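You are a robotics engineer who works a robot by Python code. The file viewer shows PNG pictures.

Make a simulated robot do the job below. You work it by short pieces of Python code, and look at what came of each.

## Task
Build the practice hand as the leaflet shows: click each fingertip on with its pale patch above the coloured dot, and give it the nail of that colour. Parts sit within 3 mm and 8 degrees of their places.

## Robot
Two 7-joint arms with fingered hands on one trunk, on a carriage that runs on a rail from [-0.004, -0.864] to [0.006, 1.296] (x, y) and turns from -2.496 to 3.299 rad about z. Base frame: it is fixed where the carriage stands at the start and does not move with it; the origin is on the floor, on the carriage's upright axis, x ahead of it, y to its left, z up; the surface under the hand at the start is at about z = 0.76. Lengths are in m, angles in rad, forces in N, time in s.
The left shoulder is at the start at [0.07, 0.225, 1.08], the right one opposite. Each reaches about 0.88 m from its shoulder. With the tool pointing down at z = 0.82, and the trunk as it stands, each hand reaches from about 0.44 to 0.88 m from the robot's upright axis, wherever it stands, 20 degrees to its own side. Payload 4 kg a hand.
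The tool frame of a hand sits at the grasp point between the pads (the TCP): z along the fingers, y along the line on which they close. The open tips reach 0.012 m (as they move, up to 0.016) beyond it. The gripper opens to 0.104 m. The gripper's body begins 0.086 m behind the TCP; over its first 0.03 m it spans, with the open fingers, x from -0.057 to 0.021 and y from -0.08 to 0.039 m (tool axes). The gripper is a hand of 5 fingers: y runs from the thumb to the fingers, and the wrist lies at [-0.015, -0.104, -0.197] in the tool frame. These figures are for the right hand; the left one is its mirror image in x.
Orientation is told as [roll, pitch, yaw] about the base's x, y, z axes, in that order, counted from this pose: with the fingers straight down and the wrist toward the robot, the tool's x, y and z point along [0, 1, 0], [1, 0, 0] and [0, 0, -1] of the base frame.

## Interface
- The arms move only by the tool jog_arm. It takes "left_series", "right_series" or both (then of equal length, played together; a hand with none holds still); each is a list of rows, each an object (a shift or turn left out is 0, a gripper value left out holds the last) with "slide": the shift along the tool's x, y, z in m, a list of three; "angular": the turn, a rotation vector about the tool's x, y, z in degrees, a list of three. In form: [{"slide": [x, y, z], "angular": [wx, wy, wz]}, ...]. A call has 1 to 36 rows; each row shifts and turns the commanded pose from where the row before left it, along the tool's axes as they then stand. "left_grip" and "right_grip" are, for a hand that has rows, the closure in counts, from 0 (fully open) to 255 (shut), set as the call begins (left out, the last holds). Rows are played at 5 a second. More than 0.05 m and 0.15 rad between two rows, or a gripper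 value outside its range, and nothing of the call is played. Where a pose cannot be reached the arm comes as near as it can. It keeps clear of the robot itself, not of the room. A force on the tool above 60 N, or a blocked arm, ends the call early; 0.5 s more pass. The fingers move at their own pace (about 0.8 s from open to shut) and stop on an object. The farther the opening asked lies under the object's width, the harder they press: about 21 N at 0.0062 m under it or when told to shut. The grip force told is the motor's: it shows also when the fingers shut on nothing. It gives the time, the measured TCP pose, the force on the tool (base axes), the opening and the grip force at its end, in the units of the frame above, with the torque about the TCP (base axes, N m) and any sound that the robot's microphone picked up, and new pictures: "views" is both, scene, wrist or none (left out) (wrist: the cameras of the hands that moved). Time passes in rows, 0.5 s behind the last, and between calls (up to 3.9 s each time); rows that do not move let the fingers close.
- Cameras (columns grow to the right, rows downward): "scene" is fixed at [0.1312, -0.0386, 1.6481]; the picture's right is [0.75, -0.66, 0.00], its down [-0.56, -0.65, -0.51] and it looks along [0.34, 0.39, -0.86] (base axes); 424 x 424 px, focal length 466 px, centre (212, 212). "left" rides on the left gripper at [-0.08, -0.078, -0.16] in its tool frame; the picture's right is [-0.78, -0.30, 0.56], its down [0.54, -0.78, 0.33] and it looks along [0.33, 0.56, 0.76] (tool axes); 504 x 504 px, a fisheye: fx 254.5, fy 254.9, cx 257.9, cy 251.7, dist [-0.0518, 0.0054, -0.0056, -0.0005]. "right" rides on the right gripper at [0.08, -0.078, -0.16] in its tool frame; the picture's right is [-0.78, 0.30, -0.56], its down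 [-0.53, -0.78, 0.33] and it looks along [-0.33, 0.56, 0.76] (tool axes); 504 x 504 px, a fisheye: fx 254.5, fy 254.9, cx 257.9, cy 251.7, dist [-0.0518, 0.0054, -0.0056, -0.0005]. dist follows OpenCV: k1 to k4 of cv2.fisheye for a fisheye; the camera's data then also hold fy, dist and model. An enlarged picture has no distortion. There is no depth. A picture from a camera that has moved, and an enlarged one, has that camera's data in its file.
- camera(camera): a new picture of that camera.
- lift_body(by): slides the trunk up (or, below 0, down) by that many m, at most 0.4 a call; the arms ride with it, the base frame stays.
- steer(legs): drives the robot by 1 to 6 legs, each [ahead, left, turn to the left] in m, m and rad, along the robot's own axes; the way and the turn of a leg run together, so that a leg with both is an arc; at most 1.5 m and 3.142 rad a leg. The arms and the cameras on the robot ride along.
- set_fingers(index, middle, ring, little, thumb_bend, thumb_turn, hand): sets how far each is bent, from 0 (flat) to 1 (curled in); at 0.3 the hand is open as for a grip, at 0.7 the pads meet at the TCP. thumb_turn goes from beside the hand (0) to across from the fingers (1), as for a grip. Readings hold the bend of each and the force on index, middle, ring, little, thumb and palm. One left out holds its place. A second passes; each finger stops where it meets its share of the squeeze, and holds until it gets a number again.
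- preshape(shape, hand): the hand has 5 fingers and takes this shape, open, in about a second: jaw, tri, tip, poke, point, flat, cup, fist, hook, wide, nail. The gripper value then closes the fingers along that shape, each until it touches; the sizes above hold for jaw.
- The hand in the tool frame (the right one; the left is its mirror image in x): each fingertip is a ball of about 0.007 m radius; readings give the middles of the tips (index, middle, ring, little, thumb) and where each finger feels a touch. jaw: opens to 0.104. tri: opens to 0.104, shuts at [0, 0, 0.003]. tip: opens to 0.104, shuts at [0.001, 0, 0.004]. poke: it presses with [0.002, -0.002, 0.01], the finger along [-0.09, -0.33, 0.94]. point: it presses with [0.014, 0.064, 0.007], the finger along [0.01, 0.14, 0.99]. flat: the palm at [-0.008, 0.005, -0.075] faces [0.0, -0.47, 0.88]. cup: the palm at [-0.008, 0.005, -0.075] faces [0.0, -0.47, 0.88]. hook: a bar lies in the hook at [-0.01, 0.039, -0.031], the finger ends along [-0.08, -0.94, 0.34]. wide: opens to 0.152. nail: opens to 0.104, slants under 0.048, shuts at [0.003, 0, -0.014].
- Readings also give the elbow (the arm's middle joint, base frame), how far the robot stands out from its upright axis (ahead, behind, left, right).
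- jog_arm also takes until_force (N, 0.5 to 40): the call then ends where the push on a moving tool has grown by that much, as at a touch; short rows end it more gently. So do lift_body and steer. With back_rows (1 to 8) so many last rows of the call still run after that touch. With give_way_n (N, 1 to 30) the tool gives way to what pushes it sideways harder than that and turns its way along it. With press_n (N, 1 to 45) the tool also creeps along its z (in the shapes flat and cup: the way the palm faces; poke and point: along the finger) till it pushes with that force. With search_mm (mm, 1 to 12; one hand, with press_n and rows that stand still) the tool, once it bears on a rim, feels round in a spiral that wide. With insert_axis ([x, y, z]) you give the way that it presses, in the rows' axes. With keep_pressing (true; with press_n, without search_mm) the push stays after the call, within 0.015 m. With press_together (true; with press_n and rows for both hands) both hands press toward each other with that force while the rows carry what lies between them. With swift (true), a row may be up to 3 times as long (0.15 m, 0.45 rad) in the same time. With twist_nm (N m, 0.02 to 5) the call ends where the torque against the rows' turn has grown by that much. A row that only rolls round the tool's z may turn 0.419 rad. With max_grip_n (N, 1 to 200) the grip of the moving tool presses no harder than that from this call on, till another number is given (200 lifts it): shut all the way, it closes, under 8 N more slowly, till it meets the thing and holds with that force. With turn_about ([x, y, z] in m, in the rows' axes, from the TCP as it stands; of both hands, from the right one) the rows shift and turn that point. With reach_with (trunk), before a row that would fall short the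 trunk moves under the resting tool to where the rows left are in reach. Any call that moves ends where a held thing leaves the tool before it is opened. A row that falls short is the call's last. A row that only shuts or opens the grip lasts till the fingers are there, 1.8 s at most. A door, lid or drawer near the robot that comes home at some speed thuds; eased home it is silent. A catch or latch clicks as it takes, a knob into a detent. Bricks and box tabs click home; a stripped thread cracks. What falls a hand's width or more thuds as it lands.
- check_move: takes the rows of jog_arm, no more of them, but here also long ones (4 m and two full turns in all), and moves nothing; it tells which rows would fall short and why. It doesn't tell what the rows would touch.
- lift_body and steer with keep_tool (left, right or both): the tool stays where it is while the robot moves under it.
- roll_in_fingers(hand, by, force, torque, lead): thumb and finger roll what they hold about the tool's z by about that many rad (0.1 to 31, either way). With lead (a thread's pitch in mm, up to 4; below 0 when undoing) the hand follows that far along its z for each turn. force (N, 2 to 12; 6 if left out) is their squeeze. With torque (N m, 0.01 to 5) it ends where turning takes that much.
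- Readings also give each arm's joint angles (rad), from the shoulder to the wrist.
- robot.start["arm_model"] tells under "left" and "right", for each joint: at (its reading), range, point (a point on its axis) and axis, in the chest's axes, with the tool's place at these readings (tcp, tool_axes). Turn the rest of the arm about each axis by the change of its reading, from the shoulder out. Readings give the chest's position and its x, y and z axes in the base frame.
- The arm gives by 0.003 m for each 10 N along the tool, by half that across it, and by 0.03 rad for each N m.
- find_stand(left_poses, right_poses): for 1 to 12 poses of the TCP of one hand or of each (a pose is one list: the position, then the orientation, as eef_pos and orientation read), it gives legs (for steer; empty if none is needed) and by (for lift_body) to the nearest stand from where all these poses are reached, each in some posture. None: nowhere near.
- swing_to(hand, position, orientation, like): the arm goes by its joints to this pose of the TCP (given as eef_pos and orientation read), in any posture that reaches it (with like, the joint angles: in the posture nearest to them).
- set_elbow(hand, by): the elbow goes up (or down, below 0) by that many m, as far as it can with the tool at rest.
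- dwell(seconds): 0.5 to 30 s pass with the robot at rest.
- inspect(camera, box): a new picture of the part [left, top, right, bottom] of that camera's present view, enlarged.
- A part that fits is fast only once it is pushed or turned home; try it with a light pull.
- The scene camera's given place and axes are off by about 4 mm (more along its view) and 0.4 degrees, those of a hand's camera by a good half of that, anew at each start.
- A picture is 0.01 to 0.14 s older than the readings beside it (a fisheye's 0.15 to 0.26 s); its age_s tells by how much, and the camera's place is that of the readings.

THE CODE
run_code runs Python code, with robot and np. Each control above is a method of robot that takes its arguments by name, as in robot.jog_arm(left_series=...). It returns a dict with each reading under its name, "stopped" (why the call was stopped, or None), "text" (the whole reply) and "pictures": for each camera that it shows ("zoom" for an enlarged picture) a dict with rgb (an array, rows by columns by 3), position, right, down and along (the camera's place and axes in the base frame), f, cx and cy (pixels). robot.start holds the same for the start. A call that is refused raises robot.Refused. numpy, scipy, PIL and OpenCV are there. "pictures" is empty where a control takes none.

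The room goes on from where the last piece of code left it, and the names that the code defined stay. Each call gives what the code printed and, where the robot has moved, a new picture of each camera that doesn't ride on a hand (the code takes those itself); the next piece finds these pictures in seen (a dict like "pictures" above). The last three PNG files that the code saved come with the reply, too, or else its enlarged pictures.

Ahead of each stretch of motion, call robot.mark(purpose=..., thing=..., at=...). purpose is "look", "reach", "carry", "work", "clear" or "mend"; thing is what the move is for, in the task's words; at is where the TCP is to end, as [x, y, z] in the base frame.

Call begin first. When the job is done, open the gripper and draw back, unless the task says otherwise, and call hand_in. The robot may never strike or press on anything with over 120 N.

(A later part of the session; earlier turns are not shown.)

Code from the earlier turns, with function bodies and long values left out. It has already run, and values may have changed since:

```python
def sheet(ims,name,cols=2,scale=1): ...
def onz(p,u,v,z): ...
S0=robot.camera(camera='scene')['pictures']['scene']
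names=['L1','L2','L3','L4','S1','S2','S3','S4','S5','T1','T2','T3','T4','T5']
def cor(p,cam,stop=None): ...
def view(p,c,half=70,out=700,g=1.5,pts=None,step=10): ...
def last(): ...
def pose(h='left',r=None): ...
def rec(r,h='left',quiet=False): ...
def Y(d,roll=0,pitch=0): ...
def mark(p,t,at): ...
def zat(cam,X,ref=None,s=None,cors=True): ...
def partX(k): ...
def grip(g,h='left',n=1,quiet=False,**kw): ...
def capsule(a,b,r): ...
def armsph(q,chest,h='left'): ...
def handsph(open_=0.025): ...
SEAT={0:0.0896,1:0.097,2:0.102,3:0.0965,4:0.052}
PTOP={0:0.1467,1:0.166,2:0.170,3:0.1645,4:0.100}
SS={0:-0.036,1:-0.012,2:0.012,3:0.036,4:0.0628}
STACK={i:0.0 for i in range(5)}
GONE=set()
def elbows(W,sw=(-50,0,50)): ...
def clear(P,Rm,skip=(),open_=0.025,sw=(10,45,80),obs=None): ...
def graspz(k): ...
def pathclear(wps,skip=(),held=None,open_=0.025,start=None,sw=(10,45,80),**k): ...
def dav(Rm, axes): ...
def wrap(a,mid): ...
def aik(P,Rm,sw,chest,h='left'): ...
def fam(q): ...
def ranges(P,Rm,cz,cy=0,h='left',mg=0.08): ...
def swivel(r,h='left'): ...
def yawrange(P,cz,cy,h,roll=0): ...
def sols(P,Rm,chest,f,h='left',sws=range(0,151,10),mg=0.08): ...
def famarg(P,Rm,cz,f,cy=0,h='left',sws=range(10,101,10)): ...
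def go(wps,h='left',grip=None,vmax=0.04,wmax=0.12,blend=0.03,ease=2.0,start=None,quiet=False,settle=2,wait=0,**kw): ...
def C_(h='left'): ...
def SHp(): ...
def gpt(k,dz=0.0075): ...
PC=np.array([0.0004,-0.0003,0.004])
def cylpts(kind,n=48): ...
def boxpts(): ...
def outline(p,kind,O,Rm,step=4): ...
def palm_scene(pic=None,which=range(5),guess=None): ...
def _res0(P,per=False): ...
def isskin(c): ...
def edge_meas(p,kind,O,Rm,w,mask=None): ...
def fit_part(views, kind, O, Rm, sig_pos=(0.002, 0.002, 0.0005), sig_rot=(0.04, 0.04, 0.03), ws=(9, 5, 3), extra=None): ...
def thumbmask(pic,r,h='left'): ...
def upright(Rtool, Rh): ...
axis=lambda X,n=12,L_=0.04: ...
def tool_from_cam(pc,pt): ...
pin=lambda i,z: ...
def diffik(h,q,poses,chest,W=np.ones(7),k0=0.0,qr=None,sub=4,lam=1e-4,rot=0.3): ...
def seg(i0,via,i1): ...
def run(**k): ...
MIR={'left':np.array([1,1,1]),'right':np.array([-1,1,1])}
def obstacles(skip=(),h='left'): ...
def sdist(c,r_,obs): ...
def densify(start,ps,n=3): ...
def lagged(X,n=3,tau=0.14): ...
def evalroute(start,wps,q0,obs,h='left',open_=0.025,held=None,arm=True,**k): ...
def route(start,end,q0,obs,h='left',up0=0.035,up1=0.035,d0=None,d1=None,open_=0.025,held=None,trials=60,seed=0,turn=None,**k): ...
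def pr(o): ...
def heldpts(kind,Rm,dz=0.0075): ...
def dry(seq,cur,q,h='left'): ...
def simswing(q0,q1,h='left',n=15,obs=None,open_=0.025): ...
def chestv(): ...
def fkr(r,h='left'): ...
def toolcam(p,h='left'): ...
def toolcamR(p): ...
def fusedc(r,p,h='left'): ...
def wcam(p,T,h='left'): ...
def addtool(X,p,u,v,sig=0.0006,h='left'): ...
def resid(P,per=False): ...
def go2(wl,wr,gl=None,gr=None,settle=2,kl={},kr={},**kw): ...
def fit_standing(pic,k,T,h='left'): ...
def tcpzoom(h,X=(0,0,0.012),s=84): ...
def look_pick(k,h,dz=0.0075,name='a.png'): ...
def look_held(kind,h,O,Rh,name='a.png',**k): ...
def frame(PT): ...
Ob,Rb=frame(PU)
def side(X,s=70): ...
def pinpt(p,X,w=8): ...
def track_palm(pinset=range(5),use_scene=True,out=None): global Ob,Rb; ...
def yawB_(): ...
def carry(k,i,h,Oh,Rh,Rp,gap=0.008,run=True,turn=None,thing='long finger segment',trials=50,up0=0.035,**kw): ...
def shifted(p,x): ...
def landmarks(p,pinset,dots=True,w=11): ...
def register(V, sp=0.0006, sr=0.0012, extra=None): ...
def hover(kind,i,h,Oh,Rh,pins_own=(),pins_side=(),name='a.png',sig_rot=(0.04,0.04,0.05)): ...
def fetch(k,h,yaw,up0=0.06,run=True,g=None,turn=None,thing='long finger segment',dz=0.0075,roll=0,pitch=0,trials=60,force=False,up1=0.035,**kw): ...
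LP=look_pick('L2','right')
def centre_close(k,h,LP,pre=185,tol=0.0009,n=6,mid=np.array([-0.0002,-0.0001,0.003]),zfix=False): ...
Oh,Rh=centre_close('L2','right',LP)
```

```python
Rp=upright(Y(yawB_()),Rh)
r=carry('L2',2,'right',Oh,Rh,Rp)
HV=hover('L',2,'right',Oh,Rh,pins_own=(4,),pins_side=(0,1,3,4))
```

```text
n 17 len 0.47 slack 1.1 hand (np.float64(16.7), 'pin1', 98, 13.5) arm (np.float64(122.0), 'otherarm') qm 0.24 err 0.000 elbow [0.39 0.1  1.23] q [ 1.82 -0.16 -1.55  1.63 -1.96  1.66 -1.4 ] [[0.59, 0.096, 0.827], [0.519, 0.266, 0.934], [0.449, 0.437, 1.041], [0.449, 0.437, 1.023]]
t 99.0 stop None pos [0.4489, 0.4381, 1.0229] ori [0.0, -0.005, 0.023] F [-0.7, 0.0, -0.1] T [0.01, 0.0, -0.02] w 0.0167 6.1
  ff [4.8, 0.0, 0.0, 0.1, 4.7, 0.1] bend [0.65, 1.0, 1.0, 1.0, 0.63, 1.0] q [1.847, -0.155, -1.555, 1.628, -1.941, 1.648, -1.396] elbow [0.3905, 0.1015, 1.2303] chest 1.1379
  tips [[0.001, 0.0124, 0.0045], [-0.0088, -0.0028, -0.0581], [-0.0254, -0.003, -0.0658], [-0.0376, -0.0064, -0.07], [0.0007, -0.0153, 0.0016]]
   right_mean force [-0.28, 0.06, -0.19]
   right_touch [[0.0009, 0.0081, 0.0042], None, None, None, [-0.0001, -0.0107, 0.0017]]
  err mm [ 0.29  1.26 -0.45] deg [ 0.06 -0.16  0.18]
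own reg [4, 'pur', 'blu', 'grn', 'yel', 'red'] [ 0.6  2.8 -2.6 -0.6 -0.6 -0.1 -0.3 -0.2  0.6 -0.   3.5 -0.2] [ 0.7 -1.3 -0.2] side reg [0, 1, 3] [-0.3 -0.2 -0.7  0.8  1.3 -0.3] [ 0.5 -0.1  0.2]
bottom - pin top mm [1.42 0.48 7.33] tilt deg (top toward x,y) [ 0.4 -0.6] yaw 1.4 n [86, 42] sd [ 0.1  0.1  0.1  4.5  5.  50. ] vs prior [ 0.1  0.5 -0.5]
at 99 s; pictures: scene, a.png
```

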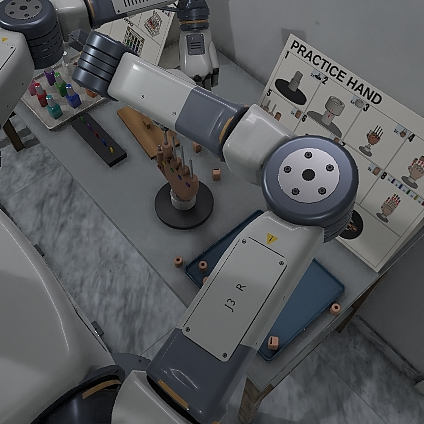

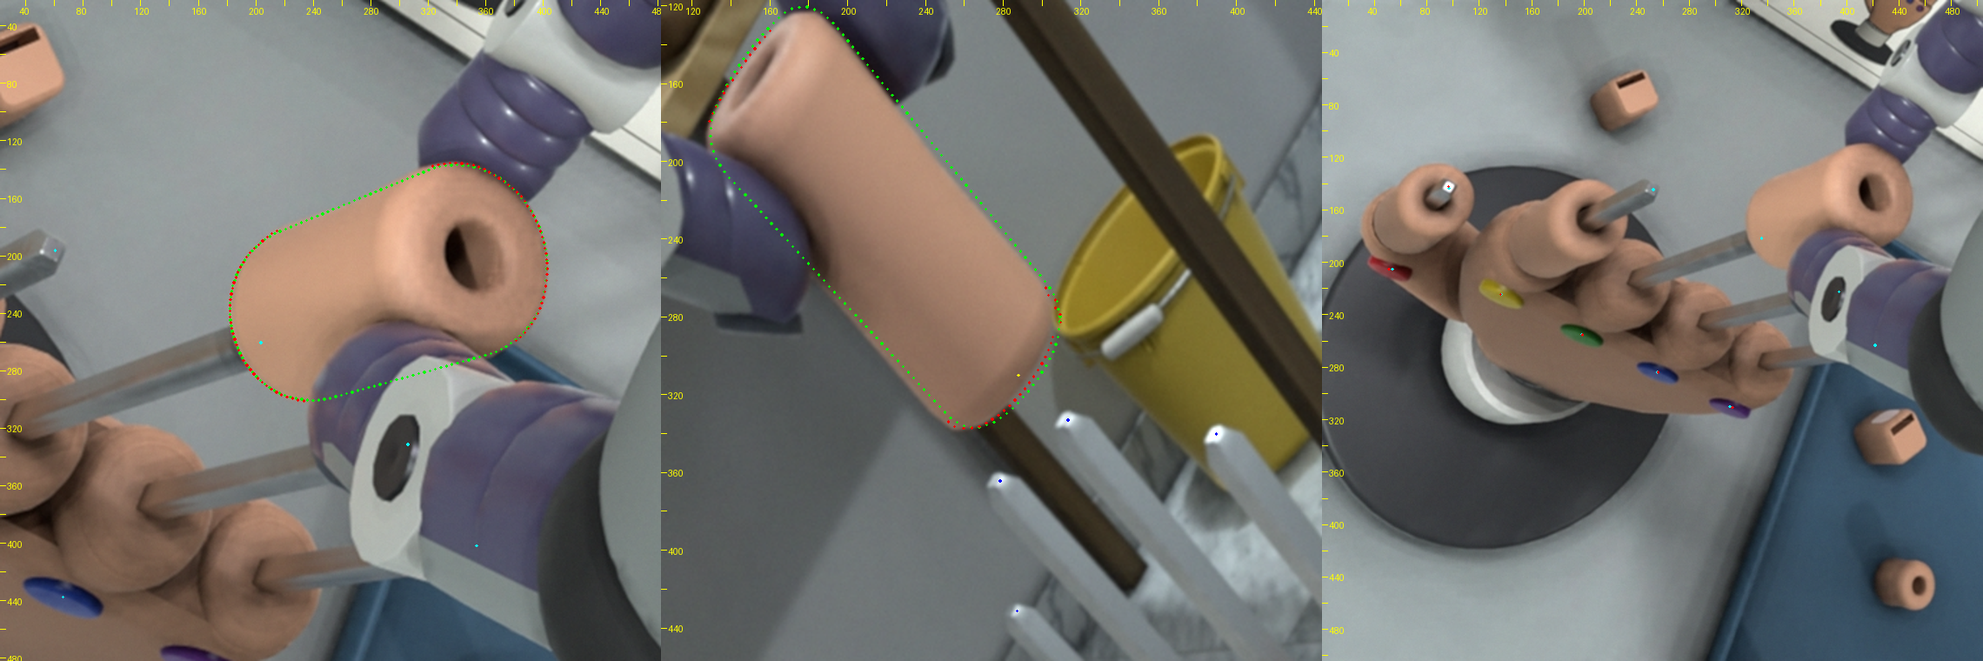

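```python
def thread(kind,i,h,HV,leave=0.002,thing='long finger segment',uf=2.5,keep=0.5):
    Cc=C_(h);d=HV['d'];Pm=pose(h)[0];err=Pm-Cc[0];P1=np.r_[(Pm-d-keep*err)[:2],Cc[0][2]-0.003]
    zs=Pm[2]-(d[2]+PTOP[i]-SEAT[i]-STACK[i]);P2=np.r_[P1[:2],zs+leave]
    mark('carry',thing,P2)
    r=go([(P1,Cc[1]),(P2,Cc[1])],h,vmax=0.0045,blend=0,ease=0.01,settle=1,until_force=uf)
    print('seat tcp z',round(zs,4),'above seat mm',round((pose(h)[0][2]-zs)*1e3,1));return r
def seatpics(i,h,Oh,z=0.02):
    ps=side(Ob+Rb@np.array([0,SS[i],SEAT[i]+STACK[i]+z]),90);pic=tcpzoom(h,Oh*0.75)
    sheet([view(ps,(252,252),252,700),view(pic,(252,252),252,700)],'a.png',2,1)
r=thread('L',2,'right',HV,leave=0.002)
seatpics(2,'right',Oh)
```

```text
t 102.9 stop None pos [0.4477, 0.4364, 0.9507] ori [0.002, -0.005, 0.023] F [-0.2, 0.3, 0.1] T [0.0, 0.0, -0.02] w 0.0164 6.4
  ff [4.8, 0.0, 0.1, 0.0, 5.0, 0.0] bend [0.65, 1.0, 1.0, 1.0, 0.63, 1.0] q [1.684, -0.166, -1.642, 1.663, -2.1, 1.625, -1.333] elbow [0.4034, 0.1072, 1.1785] chest 1.1413
  tips [[0.001, 0.0124, 0.0045], [-0.0088, -0.0028, -0.0581], [-0.0254, -0.003, -0.0658], [-0.0376, -0.0064, -0.07], [0.0007, -0.0153, 0.0016]]
   right_touch [[0.0004, 0.0077, 0.0037], None, None, None, [0.0001, -0.0088, 0.0023]]
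  err mm [ 0.36 -0.59  0.79] deg [ 0.18 -0.16  0.18]
seat tcp z 0.9479 above seat mm 2.8
at 103 s; pictures: scene, a.png
```

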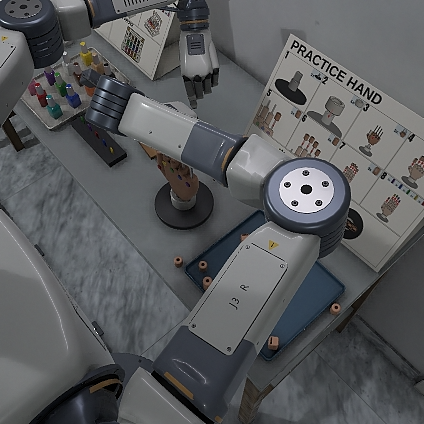

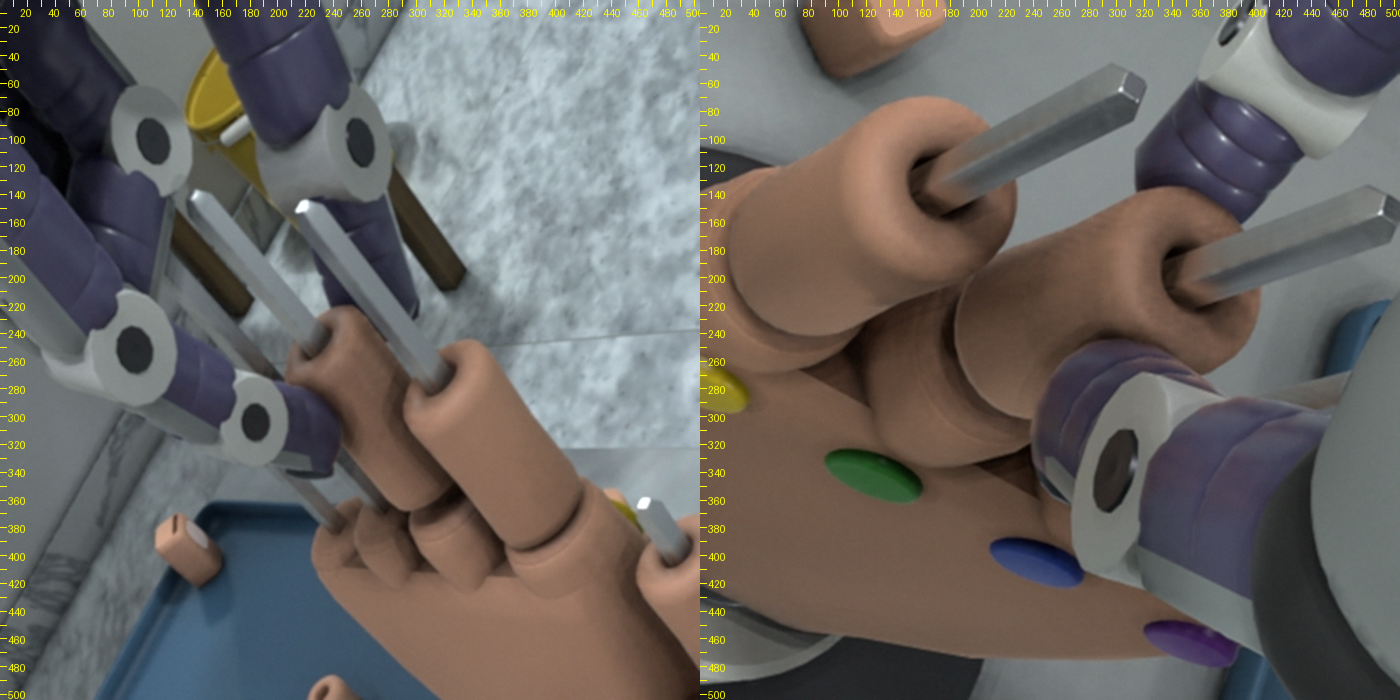

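```python
def letgo(h,thing='long finger segment',a=0.55,b=0.56):
    C_(h);mark('clear',thing,pose(h)[0]+[0,0,0.06]);return rec(robot.set_fingers(index=a,thumb_bend=b,hand=h),h,True)
r=letgo('right');STACK[2]=0.0358
ps=side(Ob+Rb@np.array([0,SS[2],SEAT[2]+0.02]),90);view(ps,(252,252),252,700).save('b.png')
r=fetch('L4','right',0,up0=0.07)
LP=look_pick('L4','right')
```

```text
n 14 len 0.41 slack -2.7 hand (np.float64(14.8), 'pin2', 45, 3.0) arm (np.float64(104.2), 'otherarm') qm 0.10 err 0.000 elbow [ 0.4  -0.04  1.09] q [ 1.44  0.27 -2.03  2.31 -2.55  1.67 -0.96] [[0.447, 0.437, 1.028], [0.392, 0.302, 0.951], [0.356, 0.241, 0.908], [0.356, 0.241, 0.797]]
t 107.6 stop None pos [0.3572, 0.2443, 0.7954] ori [0.005, 0.002, -0.002] F [0.6, 0.4, 0.1] T [0.0, 0.02, 0.02] w 0.038 0.1
  ff [0.0, 0.0, 0.0, 0.1, 0.0, 0.1] bend [0.55, 1.0, 1.0, 1.0, 0.57, 1.0] q [1.487, 0.239, -2.079, 2.3, -2.529, 1.625, -0.911] elbow [0.4022, -0.0331, 1.1023] chest 1.1416
  tips [[0.0057, 0.0275, 0.0036], [-0.0088, -0.0028, -0.0581], [-0.0254, -0.003, -0.0658], [-0.0376, -0.0064, -0.07], [-0.0003, -0.0267, 0.0027]]
   right_mean force [-0.23, 0.25, -0.24]
  err mm [ 0.76  2.87 -1.34] deg [ 0.29  0.11 -0.11]
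L4 world [0.3544 0.2422 0.7646] vs map [-1.7  0.4] (coarse [ 0.1 -0.1 -0.1] ) grasp pt in tool [-0.0015 -0.0029  0.0022] tips mid [0.0027 0.0004 0.0032] yaw 5.6053856668739635e-05
at 108 s; pictures: scene, b.png, a.png
```

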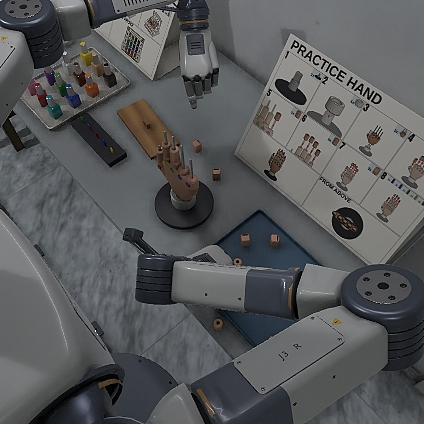

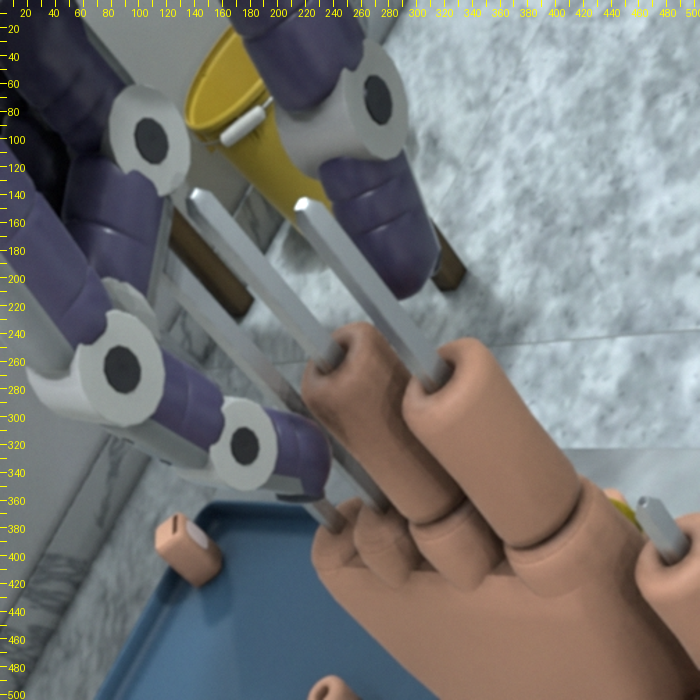

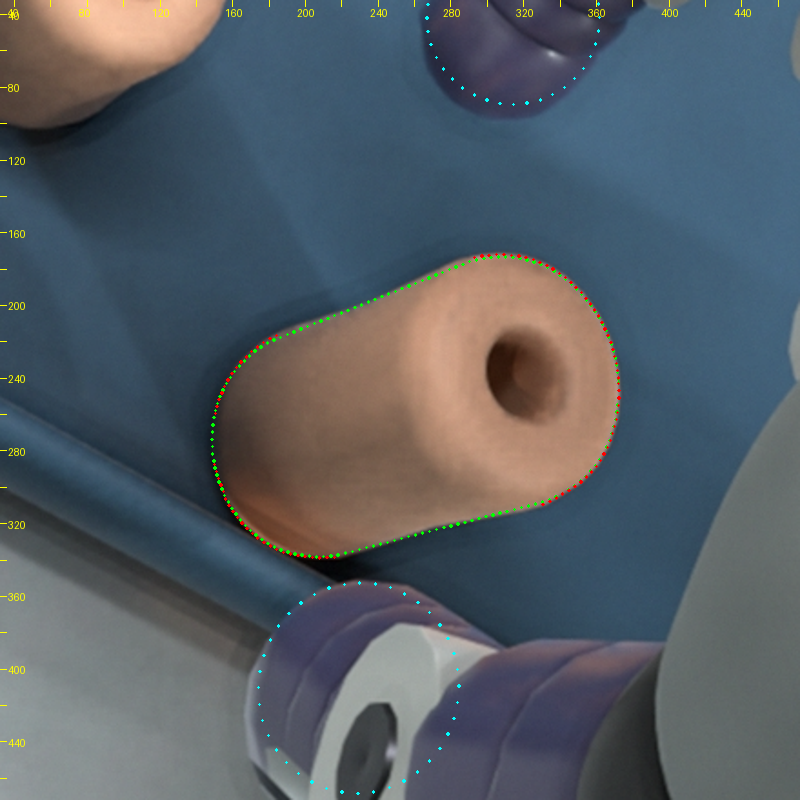

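```python
Oh,Rh=centre_close('L4','right',LP)
from PIL import Image
Image.open('a.png').save('b.png')
track_palm()
assert 0.012<last()['right_gripper_width']<0.019
Rp=upright(Y(yawB_()),Rh)
r=carry('L4',1,'right',Oh,Rh,Rp)
HV=hover('L',1,'right',Oh,Rh,pins_own=(4,3),pins_side=(0,2,3,4))
```

```text
L4 world [0.3548 0.2421 0.7645] vs map [-1.3  0.3] (coarse [ 0.1 -0.1 -0.1] ) grasp pt in tool [ 0.0012 -0.0001  0.0022] tips mid [0.0002 0.0018 0.0037] yaw 4.596179560835192e-05
t 109.9 stop None pos [0.3552, 0.2411, 0.7955] ori [0.003, 0.002, -0.002] F [0.8, 0.2, -0.4] T [0.02, 0.0, 0.01] w 0.0169 6.4
  ff [4.6, 0.0, 0.0, 0.0, 4.7, 0.0] bend [0.63, 0.96, 0.98, 0.99, 0.65, 1.0] q [1.485, 0.243, -2.082, 2.311, -2.534, 1.632, -0.904] elbow [0.4044, -0.0324, 1.104] chest 1.1416
  tips [[-0.0009, 0.0149, 0.0042], [-0.008, -0.0036, -0.0507], [-0.0252, -0.0065, -0.0596], [-0.0357, -0.0071, -0.0664], [-0.0004, -0.0129, 0.0036]]
   right_mean force [0.07, -0.09, 0.38]
   right_touch [[-0.0006, 0.0106, 0.0043], None, None, None, [0.0006, -0.0086, 0.0021]]
held [ 0.0011 -0.0006  0.0305] moved [ 0.  -0.6 -0.1] turn [-0.3  0.1 -0. ] sd [0.0003 0.0003 0.0005 0.0056 0.0059 0.03  ]
palm moved [0.12 0.02] -0.02 n [10, 4, 1] res 0.36 2.0
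n 13 len 0.33 slack 2.9 hand (np.float64(22.7), 'S2', 61, 0.5) arm (np.float64(139.3), 'otherarm') qm 0.15 err 0.000 elbow [0.4  0.08 1.22] q [ 1.81 -0.09 -1.55  1.71 -1.96  1.66 -1.38] [[0.354, 0.24, 0.836], [0.371, 0.294, 0.907], [0.448, 0.412, 1.038], [0.448, 0.412, 1.018]]
t 113.0 stop None pos [0.4481, 0.4114, 1.0203] ori [0.006, 0.01, 0.023] F [-0.3, 0.1, -0.4] T [0.01, -0.03, 0.02] w 0.016 6.3
  ff [4.7, 0.0, 0.0, 0.0, 4.7, 0.0] bend [0.63, 1.0, 1.0, 1.0, 0.65, 1.0] q [1.868, -0.079, -1.583, 1.716, -1.908, 1.613, -1.372] elbow [0.3937, 0.0748, 1.2356] chest 1.1377
  tips [[-0.0009, 0.0149, 0.0042], [-0.0074, -0.002, -0.0596], [-0.0244, -0.0049, -0.0661], [-0.0375, -0.0053, -0.0712], [-0.0004, -0.0129, 0.0036]]
   right_mean force [0.08, 0.3, -0.47]
   right_touch [[0.0001, 0.0096, 0.0038], None, None, None, [0.0017, -0.0083, 0.0027]]
  err mm [ 0.49 -0.99  2.69] deg [0.21 0.19 0.19]
own reg [4, 3, 'pur', 'blu', 'grn', 'yel'] [ 0.2  1.7  0.8  0.4 -1.5 -0.5 -0.9 -0.8 -0.7 -0.6  0.5 -0.6] [ 0.5 -0.4 -0.6] side reg [0, 2, 3] [-1.3  0.7  0.1 -0.2  0.9 -0.3] [0.1 0.2 0.2]
bottom - pin top mm [ 1.21 -1.36  7.9 ] tilt deg (top toward x,y) [ 1.9 -0.5] yaw 1.5 n [86, 43] sd [ 0.1  0.1  0.1  4.7  5.1 50. ] vs prior [ 0.  -0.5 -1.4]
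at 113 s; pictures: scene, b.png, a.png
```

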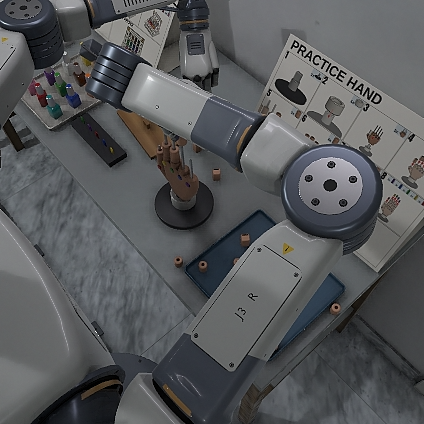

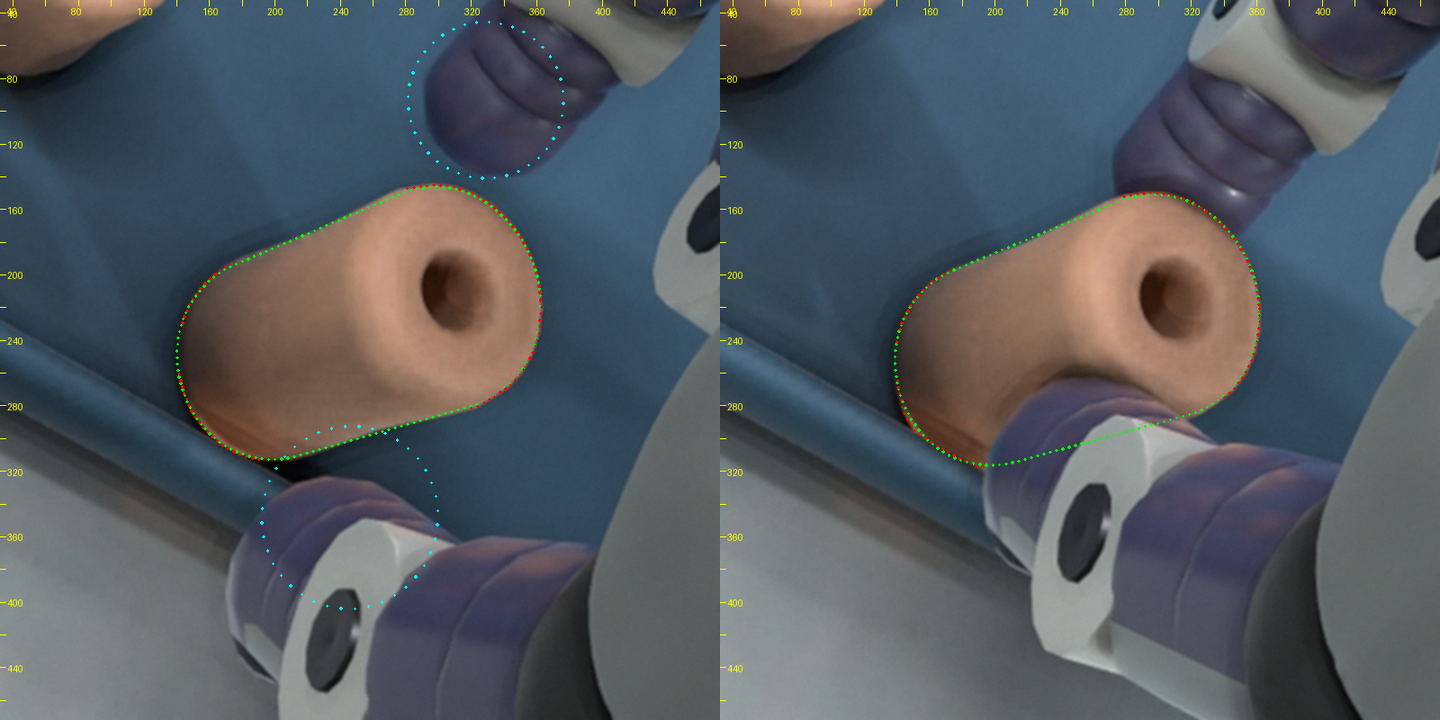

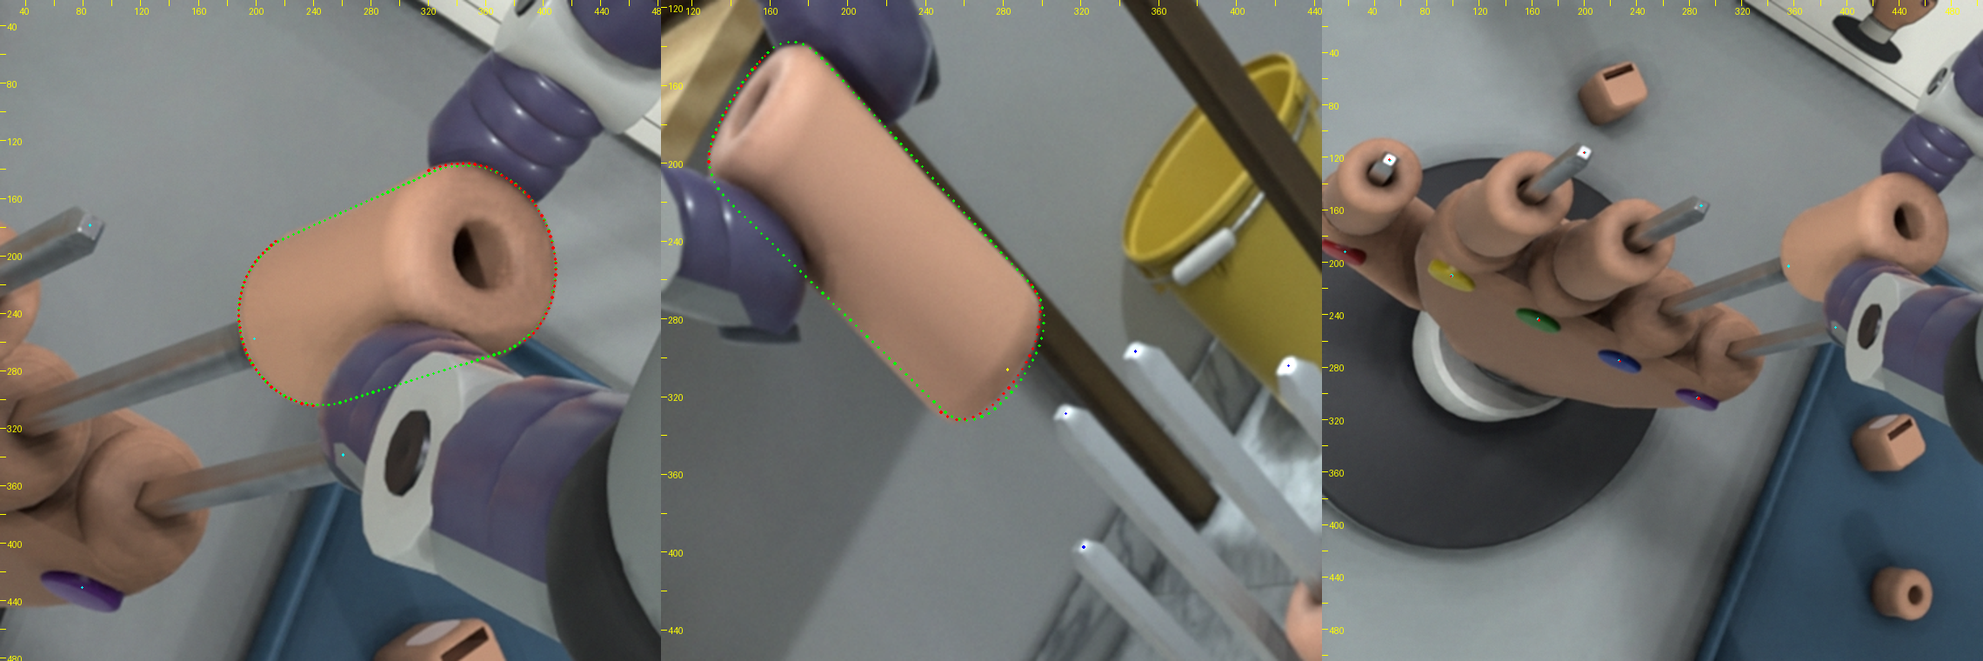

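```python
HV['d'][0]+=0.0003
r=thread('L',1,'right',HV,leave=0.002)
seatpics(1,'right',Oh)
```

```text
t 116.6 stop None pos [0.447, 0.4137, 0.9465] ori [0.007, 0.011, 0.023] F [-0.4, 0.3, -0.3] T [0.0, -0.03, 0.03] w 0.016 6.1
  ff [4.6, 0.0, 0.1, 0.0, 4.7, 0.0] bend [0.63, 1.0, 1.0, 1.0, 0.65, 1.0] q [1.665, -0.093, -1.632, 1.744, -2.108, 1.635, -1.328] elbow [0.4047, 0.0807, 1.1683] chest 1.1399
  tips [[-0.0009, 0.0149, 0.0042], [-0.0074, -0.002, -0.0596], [-0.0244, -0.0049, -0.0661], [-0.0375, -0.0053, -0.0712], [-0.0004, -0.0129, 0.0036]]
   right_touch [[0.0002, 0.0104, 0.0044], None, None, None, [0.0011, -0.0079, 0.0029]]
  err mm [ 0.66  0.44 -0.06] deg [0.27 0.25 0.19]
seat tcp z 0.9446 above seat mm 1.9
at 117 s; pictures: scene, a.png
```

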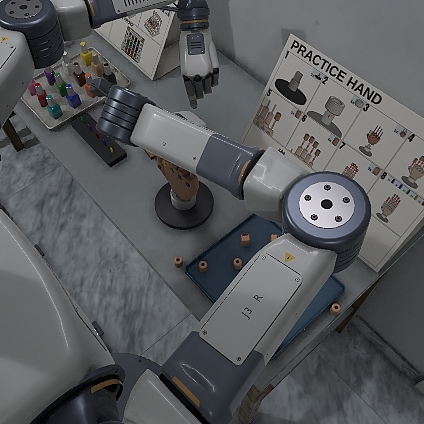

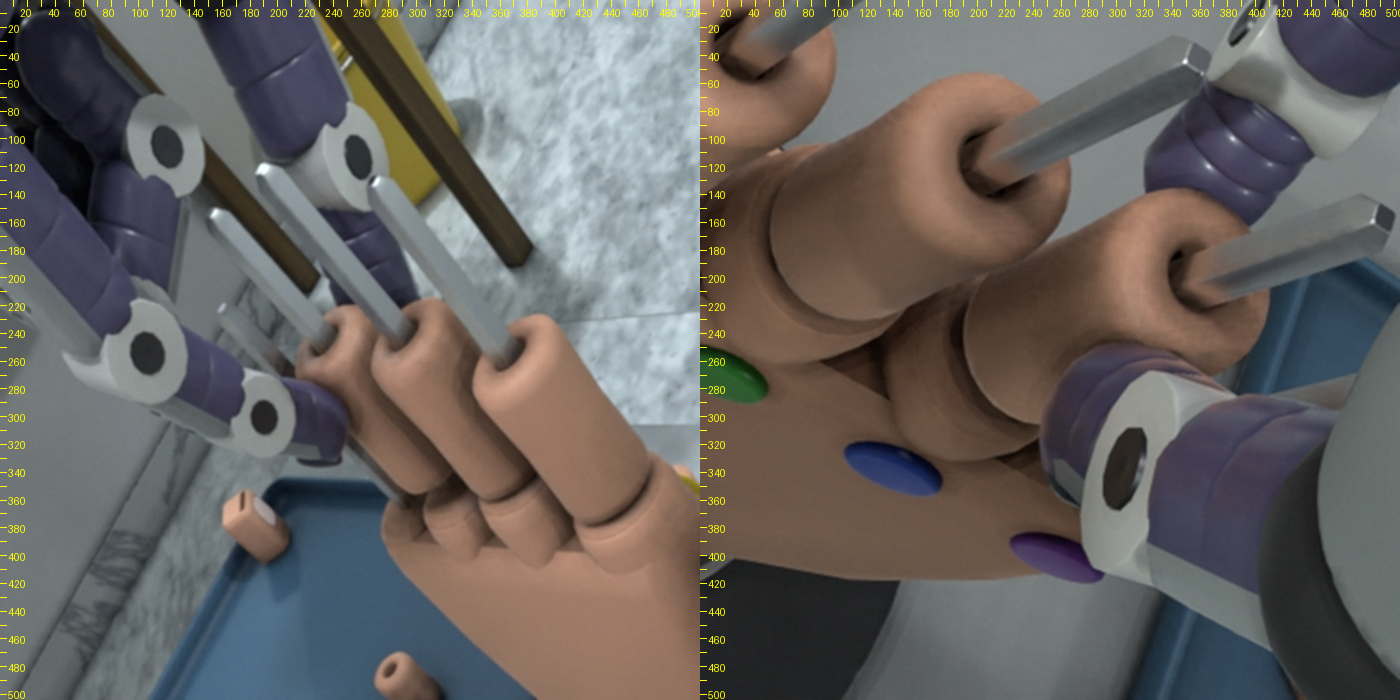

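```python
r=letgo('right');STACK[1]=0.0358
ps=side(Ob+Rb@np.array([0,SS[1],SEAT[1]+0.02]),90);view(ps,(252,252),252,600).save('b.png')
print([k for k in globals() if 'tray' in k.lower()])
w=fetch('S1','right',0,up0=0.07,run=False,thing='short finger segment')
p=cor(zat('scene',np.r_[0.42,0.22,0.77],ref=S0,s=170),'scene');view(p,(252,252),252,900).save('a.png')
```

```text
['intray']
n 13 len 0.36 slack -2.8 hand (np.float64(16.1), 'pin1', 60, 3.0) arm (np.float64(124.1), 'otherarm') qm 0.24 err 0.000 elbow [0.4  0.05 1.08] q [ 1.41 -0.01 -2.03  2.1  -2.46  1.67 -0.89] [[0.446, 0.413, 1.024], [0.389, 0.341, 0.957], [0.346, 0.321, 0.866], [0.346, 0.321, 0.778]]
at 118 s; pictures: scene, b.png, a.png
```

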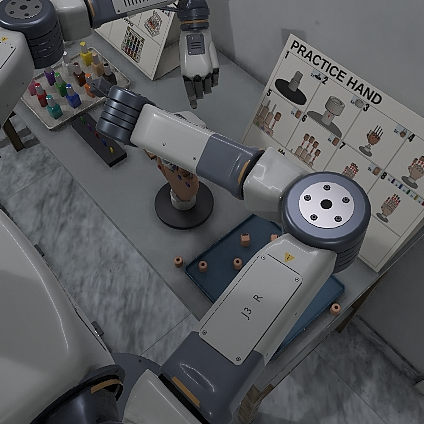

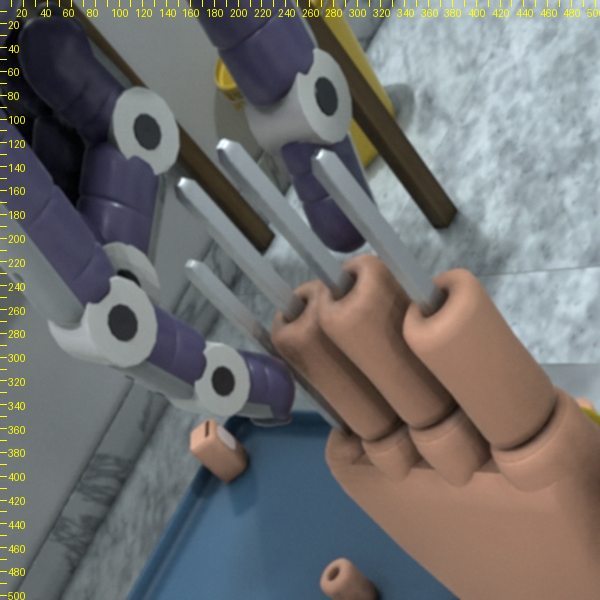

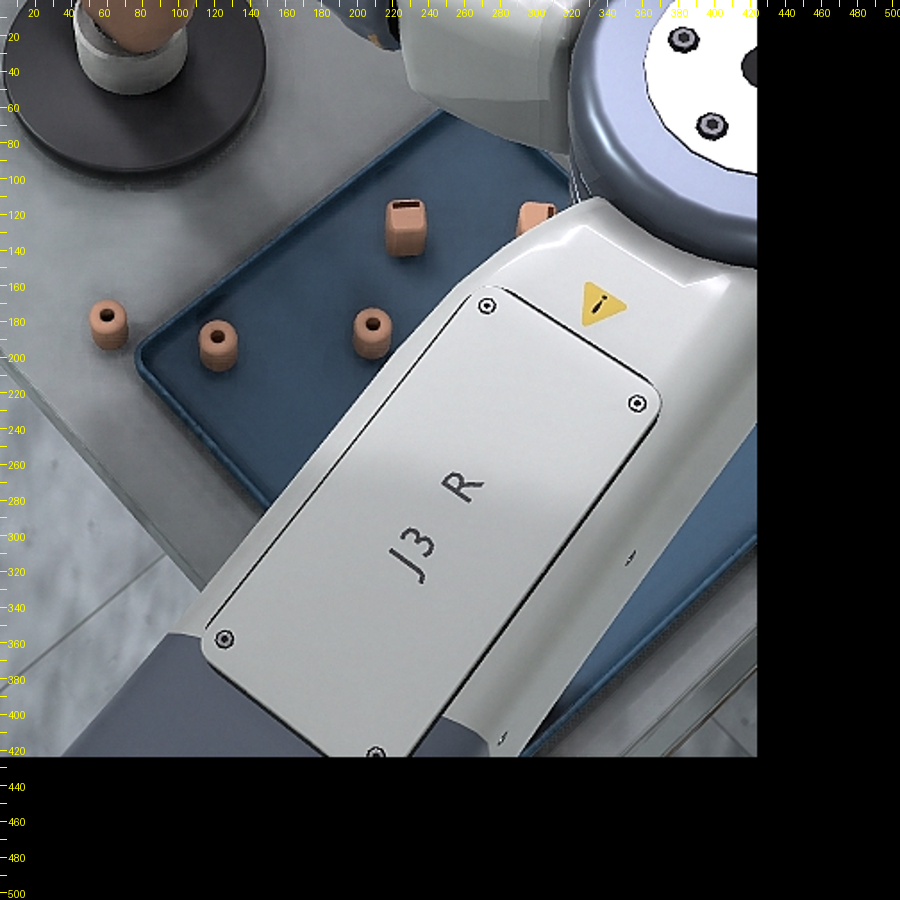

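```python
for uv in [(76,198),(80,192),(160,128),(248,62),(77,207),(150,283)]:
    print(uv,np.round(onz(p,uv,0.771),4))
print({k:np.round(partX(k),4).tolist() for k in names if k not in GONE})
```

```text
Traceback (most recent call last):
  File "code96", line 2, in <module>
    print(uv,np.round(onz(p,uv,0.771),4))
                      ~~~^^^^^^^^^^^^
TypeError: onz() missing 1 required positional argument: 'z'
at 118 s; pictures: none, as the robot has not moved
```

```python
for uv in [(76,198),(80,192),(160,128),(248,62),(77,207),(150,283)]:
    print(uv,np.round(onz(p,*uv,0.771),4))
print({k:np.round(partX(k),4).tolist() for k in names if k not in GONE})
```

```text
(76, 198) [0.3457 0.3028 0.771 ]
(80, 192) [0.3516 0.3047 0.771 ]
(160, 128) [0.4402 0.3052 0.771 ]
(248, 62) [0.5412 0.3026 0.771 ]
(77, 207) [0.3412 0.2961 0.771 ]
(150, 283) [0.3427 0.2079 0.771 ]
{'S1': [0.3453, 0.3219, 0.7709], 'S2': [0.3751, 0.2785, 0.7752], 'S3': [0.432, 0.2363, 0.7752], 'S4': [0.3192, 0.1696, 0.7709], 'S5': [0.5091, 0.0412, 0.7709], 'T1': [0.5708, 0.5265, 0.7736], 'T2': [0.5497, 0.4335, 0.7736], 'T3': [0.48, 0.2651, 0.7779], 'T4': [0.5247, 0.2228, 0.7779], 'T5': [0.371, 0.0739, 0.7779]}
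at 118 s; pictures: none, as the robot has not moved
```

```python
r=fetch('S1','right',0,up0=0.07,thing='short finger segment')
LP=look_pick('S1','right')
```

```text
n 13 len 0.36 slack -2.8 hand (np.float64(16.1), 'pin1', 60, 3.0) arm (np.float64(124.1), 'otherarm') qm 0.24 err 0.000 elbow [0.4  0.05 1.08] q [ 1.41 -0.01 -2.03  2.1  -2.46  1.67 -0.89] [[0.446, 0.413, 1.024], [0.389, 0.341, 0.957], [0.346, 0.321, 0.866], [0.346, 0.321, 0.778]]
t 121.1 stop None pos [0.3445, 0.3217, 0.7785] ori [0.001, 0.0, 0.007] F [0.0, -0.2, 0.3] T [0.03, 0.01, -0.03] w 0.0388 0.0
  ff [0.1, 0.1, 0.0, 0.0, 0.0, 0.1] bend [0.55, 1.0, 1.0, 1.0, 0.56, 1.0] q [1.431, -0.014, -2.04, 2.105, -2.452, 1.66, -0.874] elbow [0.4049, 0.0545, 1.0838] chest 1.1401
  tips [[0.0058, 0.0266, 0.0041], [-0.0074, -0.002, -0.0596], [-0.0248, -0.0046, -0.0645], [-0.0375, -0.0053, -0.0712], [-0.0039, -0.0258, 0.0029]]
   right_mean force [0.33, -0.05, 0.17]
  err mm [-1.11  0.24  0.3 ] deg [0.06 0.   0.4 ]
S1 world [0.3452 0.3209 0.7601] vs map [-0.1 -1. ] (coarse [0. 0. 0.] ) grasp pt in tool [-0.0007 -0.0002  0.0043] tips mid [0.0009 0.0004 0.0035] yaw -0.00021295010332201918
at 121 s; pictures: scene, a.png
```

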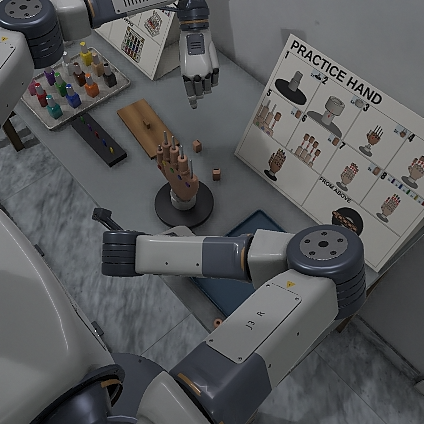

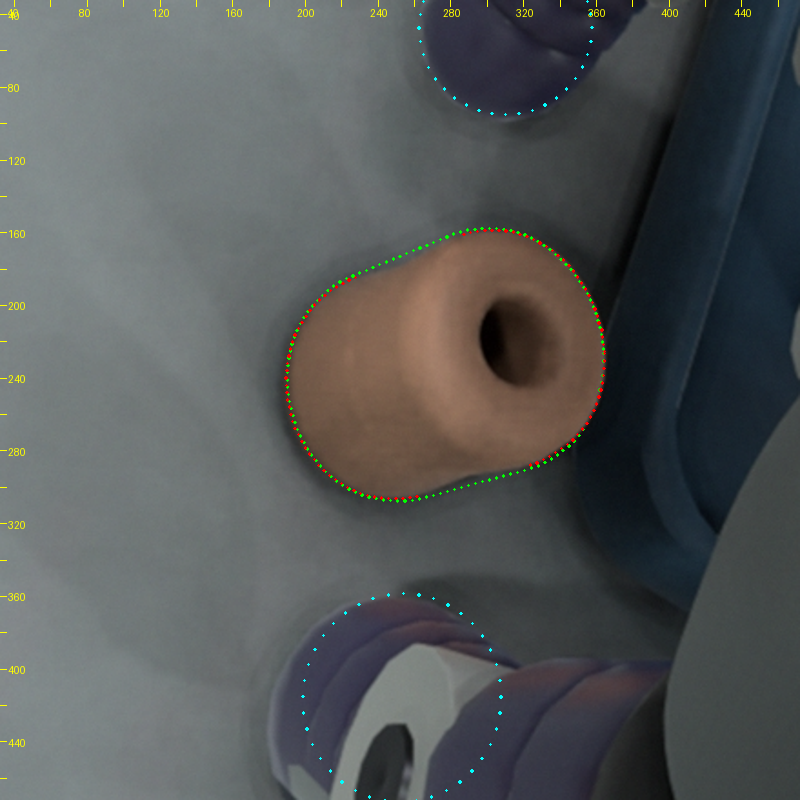

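```python
Oh,Rh=centre_close('S1','right',LP)
Image.open('a.png').save('b.png')
track_palm()
assert 0.012<last()['right_gripper_width']<0.019
Rp=upright(Y(yawB_()),Rh)
r=carry('S1',0,'right',Oh,Rh,Rp,thing='short finger segment')
HV=hover('S',0,'right',Oh,Rh,pins_own=(4,3,2),pins_side=(1,2,3))
```

```text
S1 world [0.345  0.3208 0.7601] vs map [-0.3 -1.1] (coarse [ 0.  0. -0.] ) grasp pt in tool [ 0.0006 -0.0003  0.0044] tips mid [0.     0.0003 0.0034] yaw -0.00021305741808120402
t 124.0 stop None pos [0.3456, 0.32, 0.7796] ori [0.001, 0.0, 0.007] F [0.2, -1.1, 0.1] T [-0.02, 0.01, 0.01] w 0.0125 5.7
  ff [5.7, 0.0, 0.0, 0.0, 5.7, 0.0] bend [0.65, 0.96, 0.98, 0.99, 0.64, 1.0] q [1.433, -0.012, -2.042, 2.107, -2.454, 1.658, -0.874] elbow [0.4043, 0.0522, 1.0812] chest 1.1401
  tips [[0.0012, 0.0118, 0.0043], [-0.0077, -0.0035, -0.0519], [-0.025, -0.0077, -0.06], [-0.0364, -0.007, -0.0659], [0.0, -0.015, 0.0035]]
   right_mean force [0.13, -0.11, 0.08]
   right_touch [[0.0008, 0.0068, 0.0042], None, None, None, [0.0018, -0.0092, 0.0026]]
held [ 0.0009 -0.0025  0.0182] moved [ 0.3 -2.2 -0.3] turn [4.4 1.6 0. ] sd [0.0003 0.0003 0.0005 0.0135 0.0165 0.03  ]
palm moved [-0.17  0.02] -0.16 n [10, 4, 1] res 0.78 2.6
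n 12 len 0.29 slack 3.0 hand (np.float64(7.5), 'pin0', 98, 12.0) arm (np.float64(132.1), 'otherarm') qm 0.22 err 0.000 elbow [0.4  0.07 1.21] q [ 1.76 -0.05 -1.62  1.83 -2.09  1.7  -1.31] [[0.345, 0.321, 0.895], [0.353, 0.313, 0.904], [0.448, 0.389, 1.008], [0.448, 0.389, 0.986]]
t 126.9 stop None pos [0.4486, 0.3898, 0.9863] ori [-0.024, -0.077, 0.015] F [-0.1, -0.3, -0.8] T [0.0, 0.02, 0.0] w 0.0116 6.3
  ff [5.9, 0.0, 0.1, 0.0, 6.0, 0.0] bend [0.65, 1.0, 1.0, 1.0, 0.65, 1.0] q [1.777, -0.049, -1.62, 1.829, -2.073, 1.686, -1.304] elbow [0.4022, 0.0662, 1.2073] chest 1.1395
  tips [[0.0012, 0.0118, 0.0043], [-0.0079, -0.002, -0.0589], [-0.0248, -0.0047, -0.0661], [-0.0372, -0.0055, -0.0703], [0.0, -0.015, 0.0035]]
   right_mean force [0.01, 0.12, -0.17]
   right_touch [[0.0003, 0.0069, 0.0034], None, None, None, [0.0005, -0.0087, 0.0027]]
  err mm [ 0.53  0.47 -0.15] deg [ 0.25  0.06 -0.15]
own reg [3, 2, 'pur', 'blu', 'grn'] [ 1.2  1.   3.5 -1.1 -1.  -0.1 -0.7 -0.2 -1.1 -0.1] [ 0.8 -0.2  0.2] side reg [1, 2, 3] [-0.   1.5  0.1 -0.1 -0.2 -0.7] [ 0.4 -0.3  0.3]
bottom - pin top mm [1.13 0.68 9.29] tilt deg (top toward x,y) [-1.8  1.9] yaw 0.5 n [78, 41] sd [ 0.1  0.1  0.1 11.9 14.4 50. ] vs prior [-0.6  0.5  1.2]
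at 127 s; pictures: scene, b.png, a.png
```

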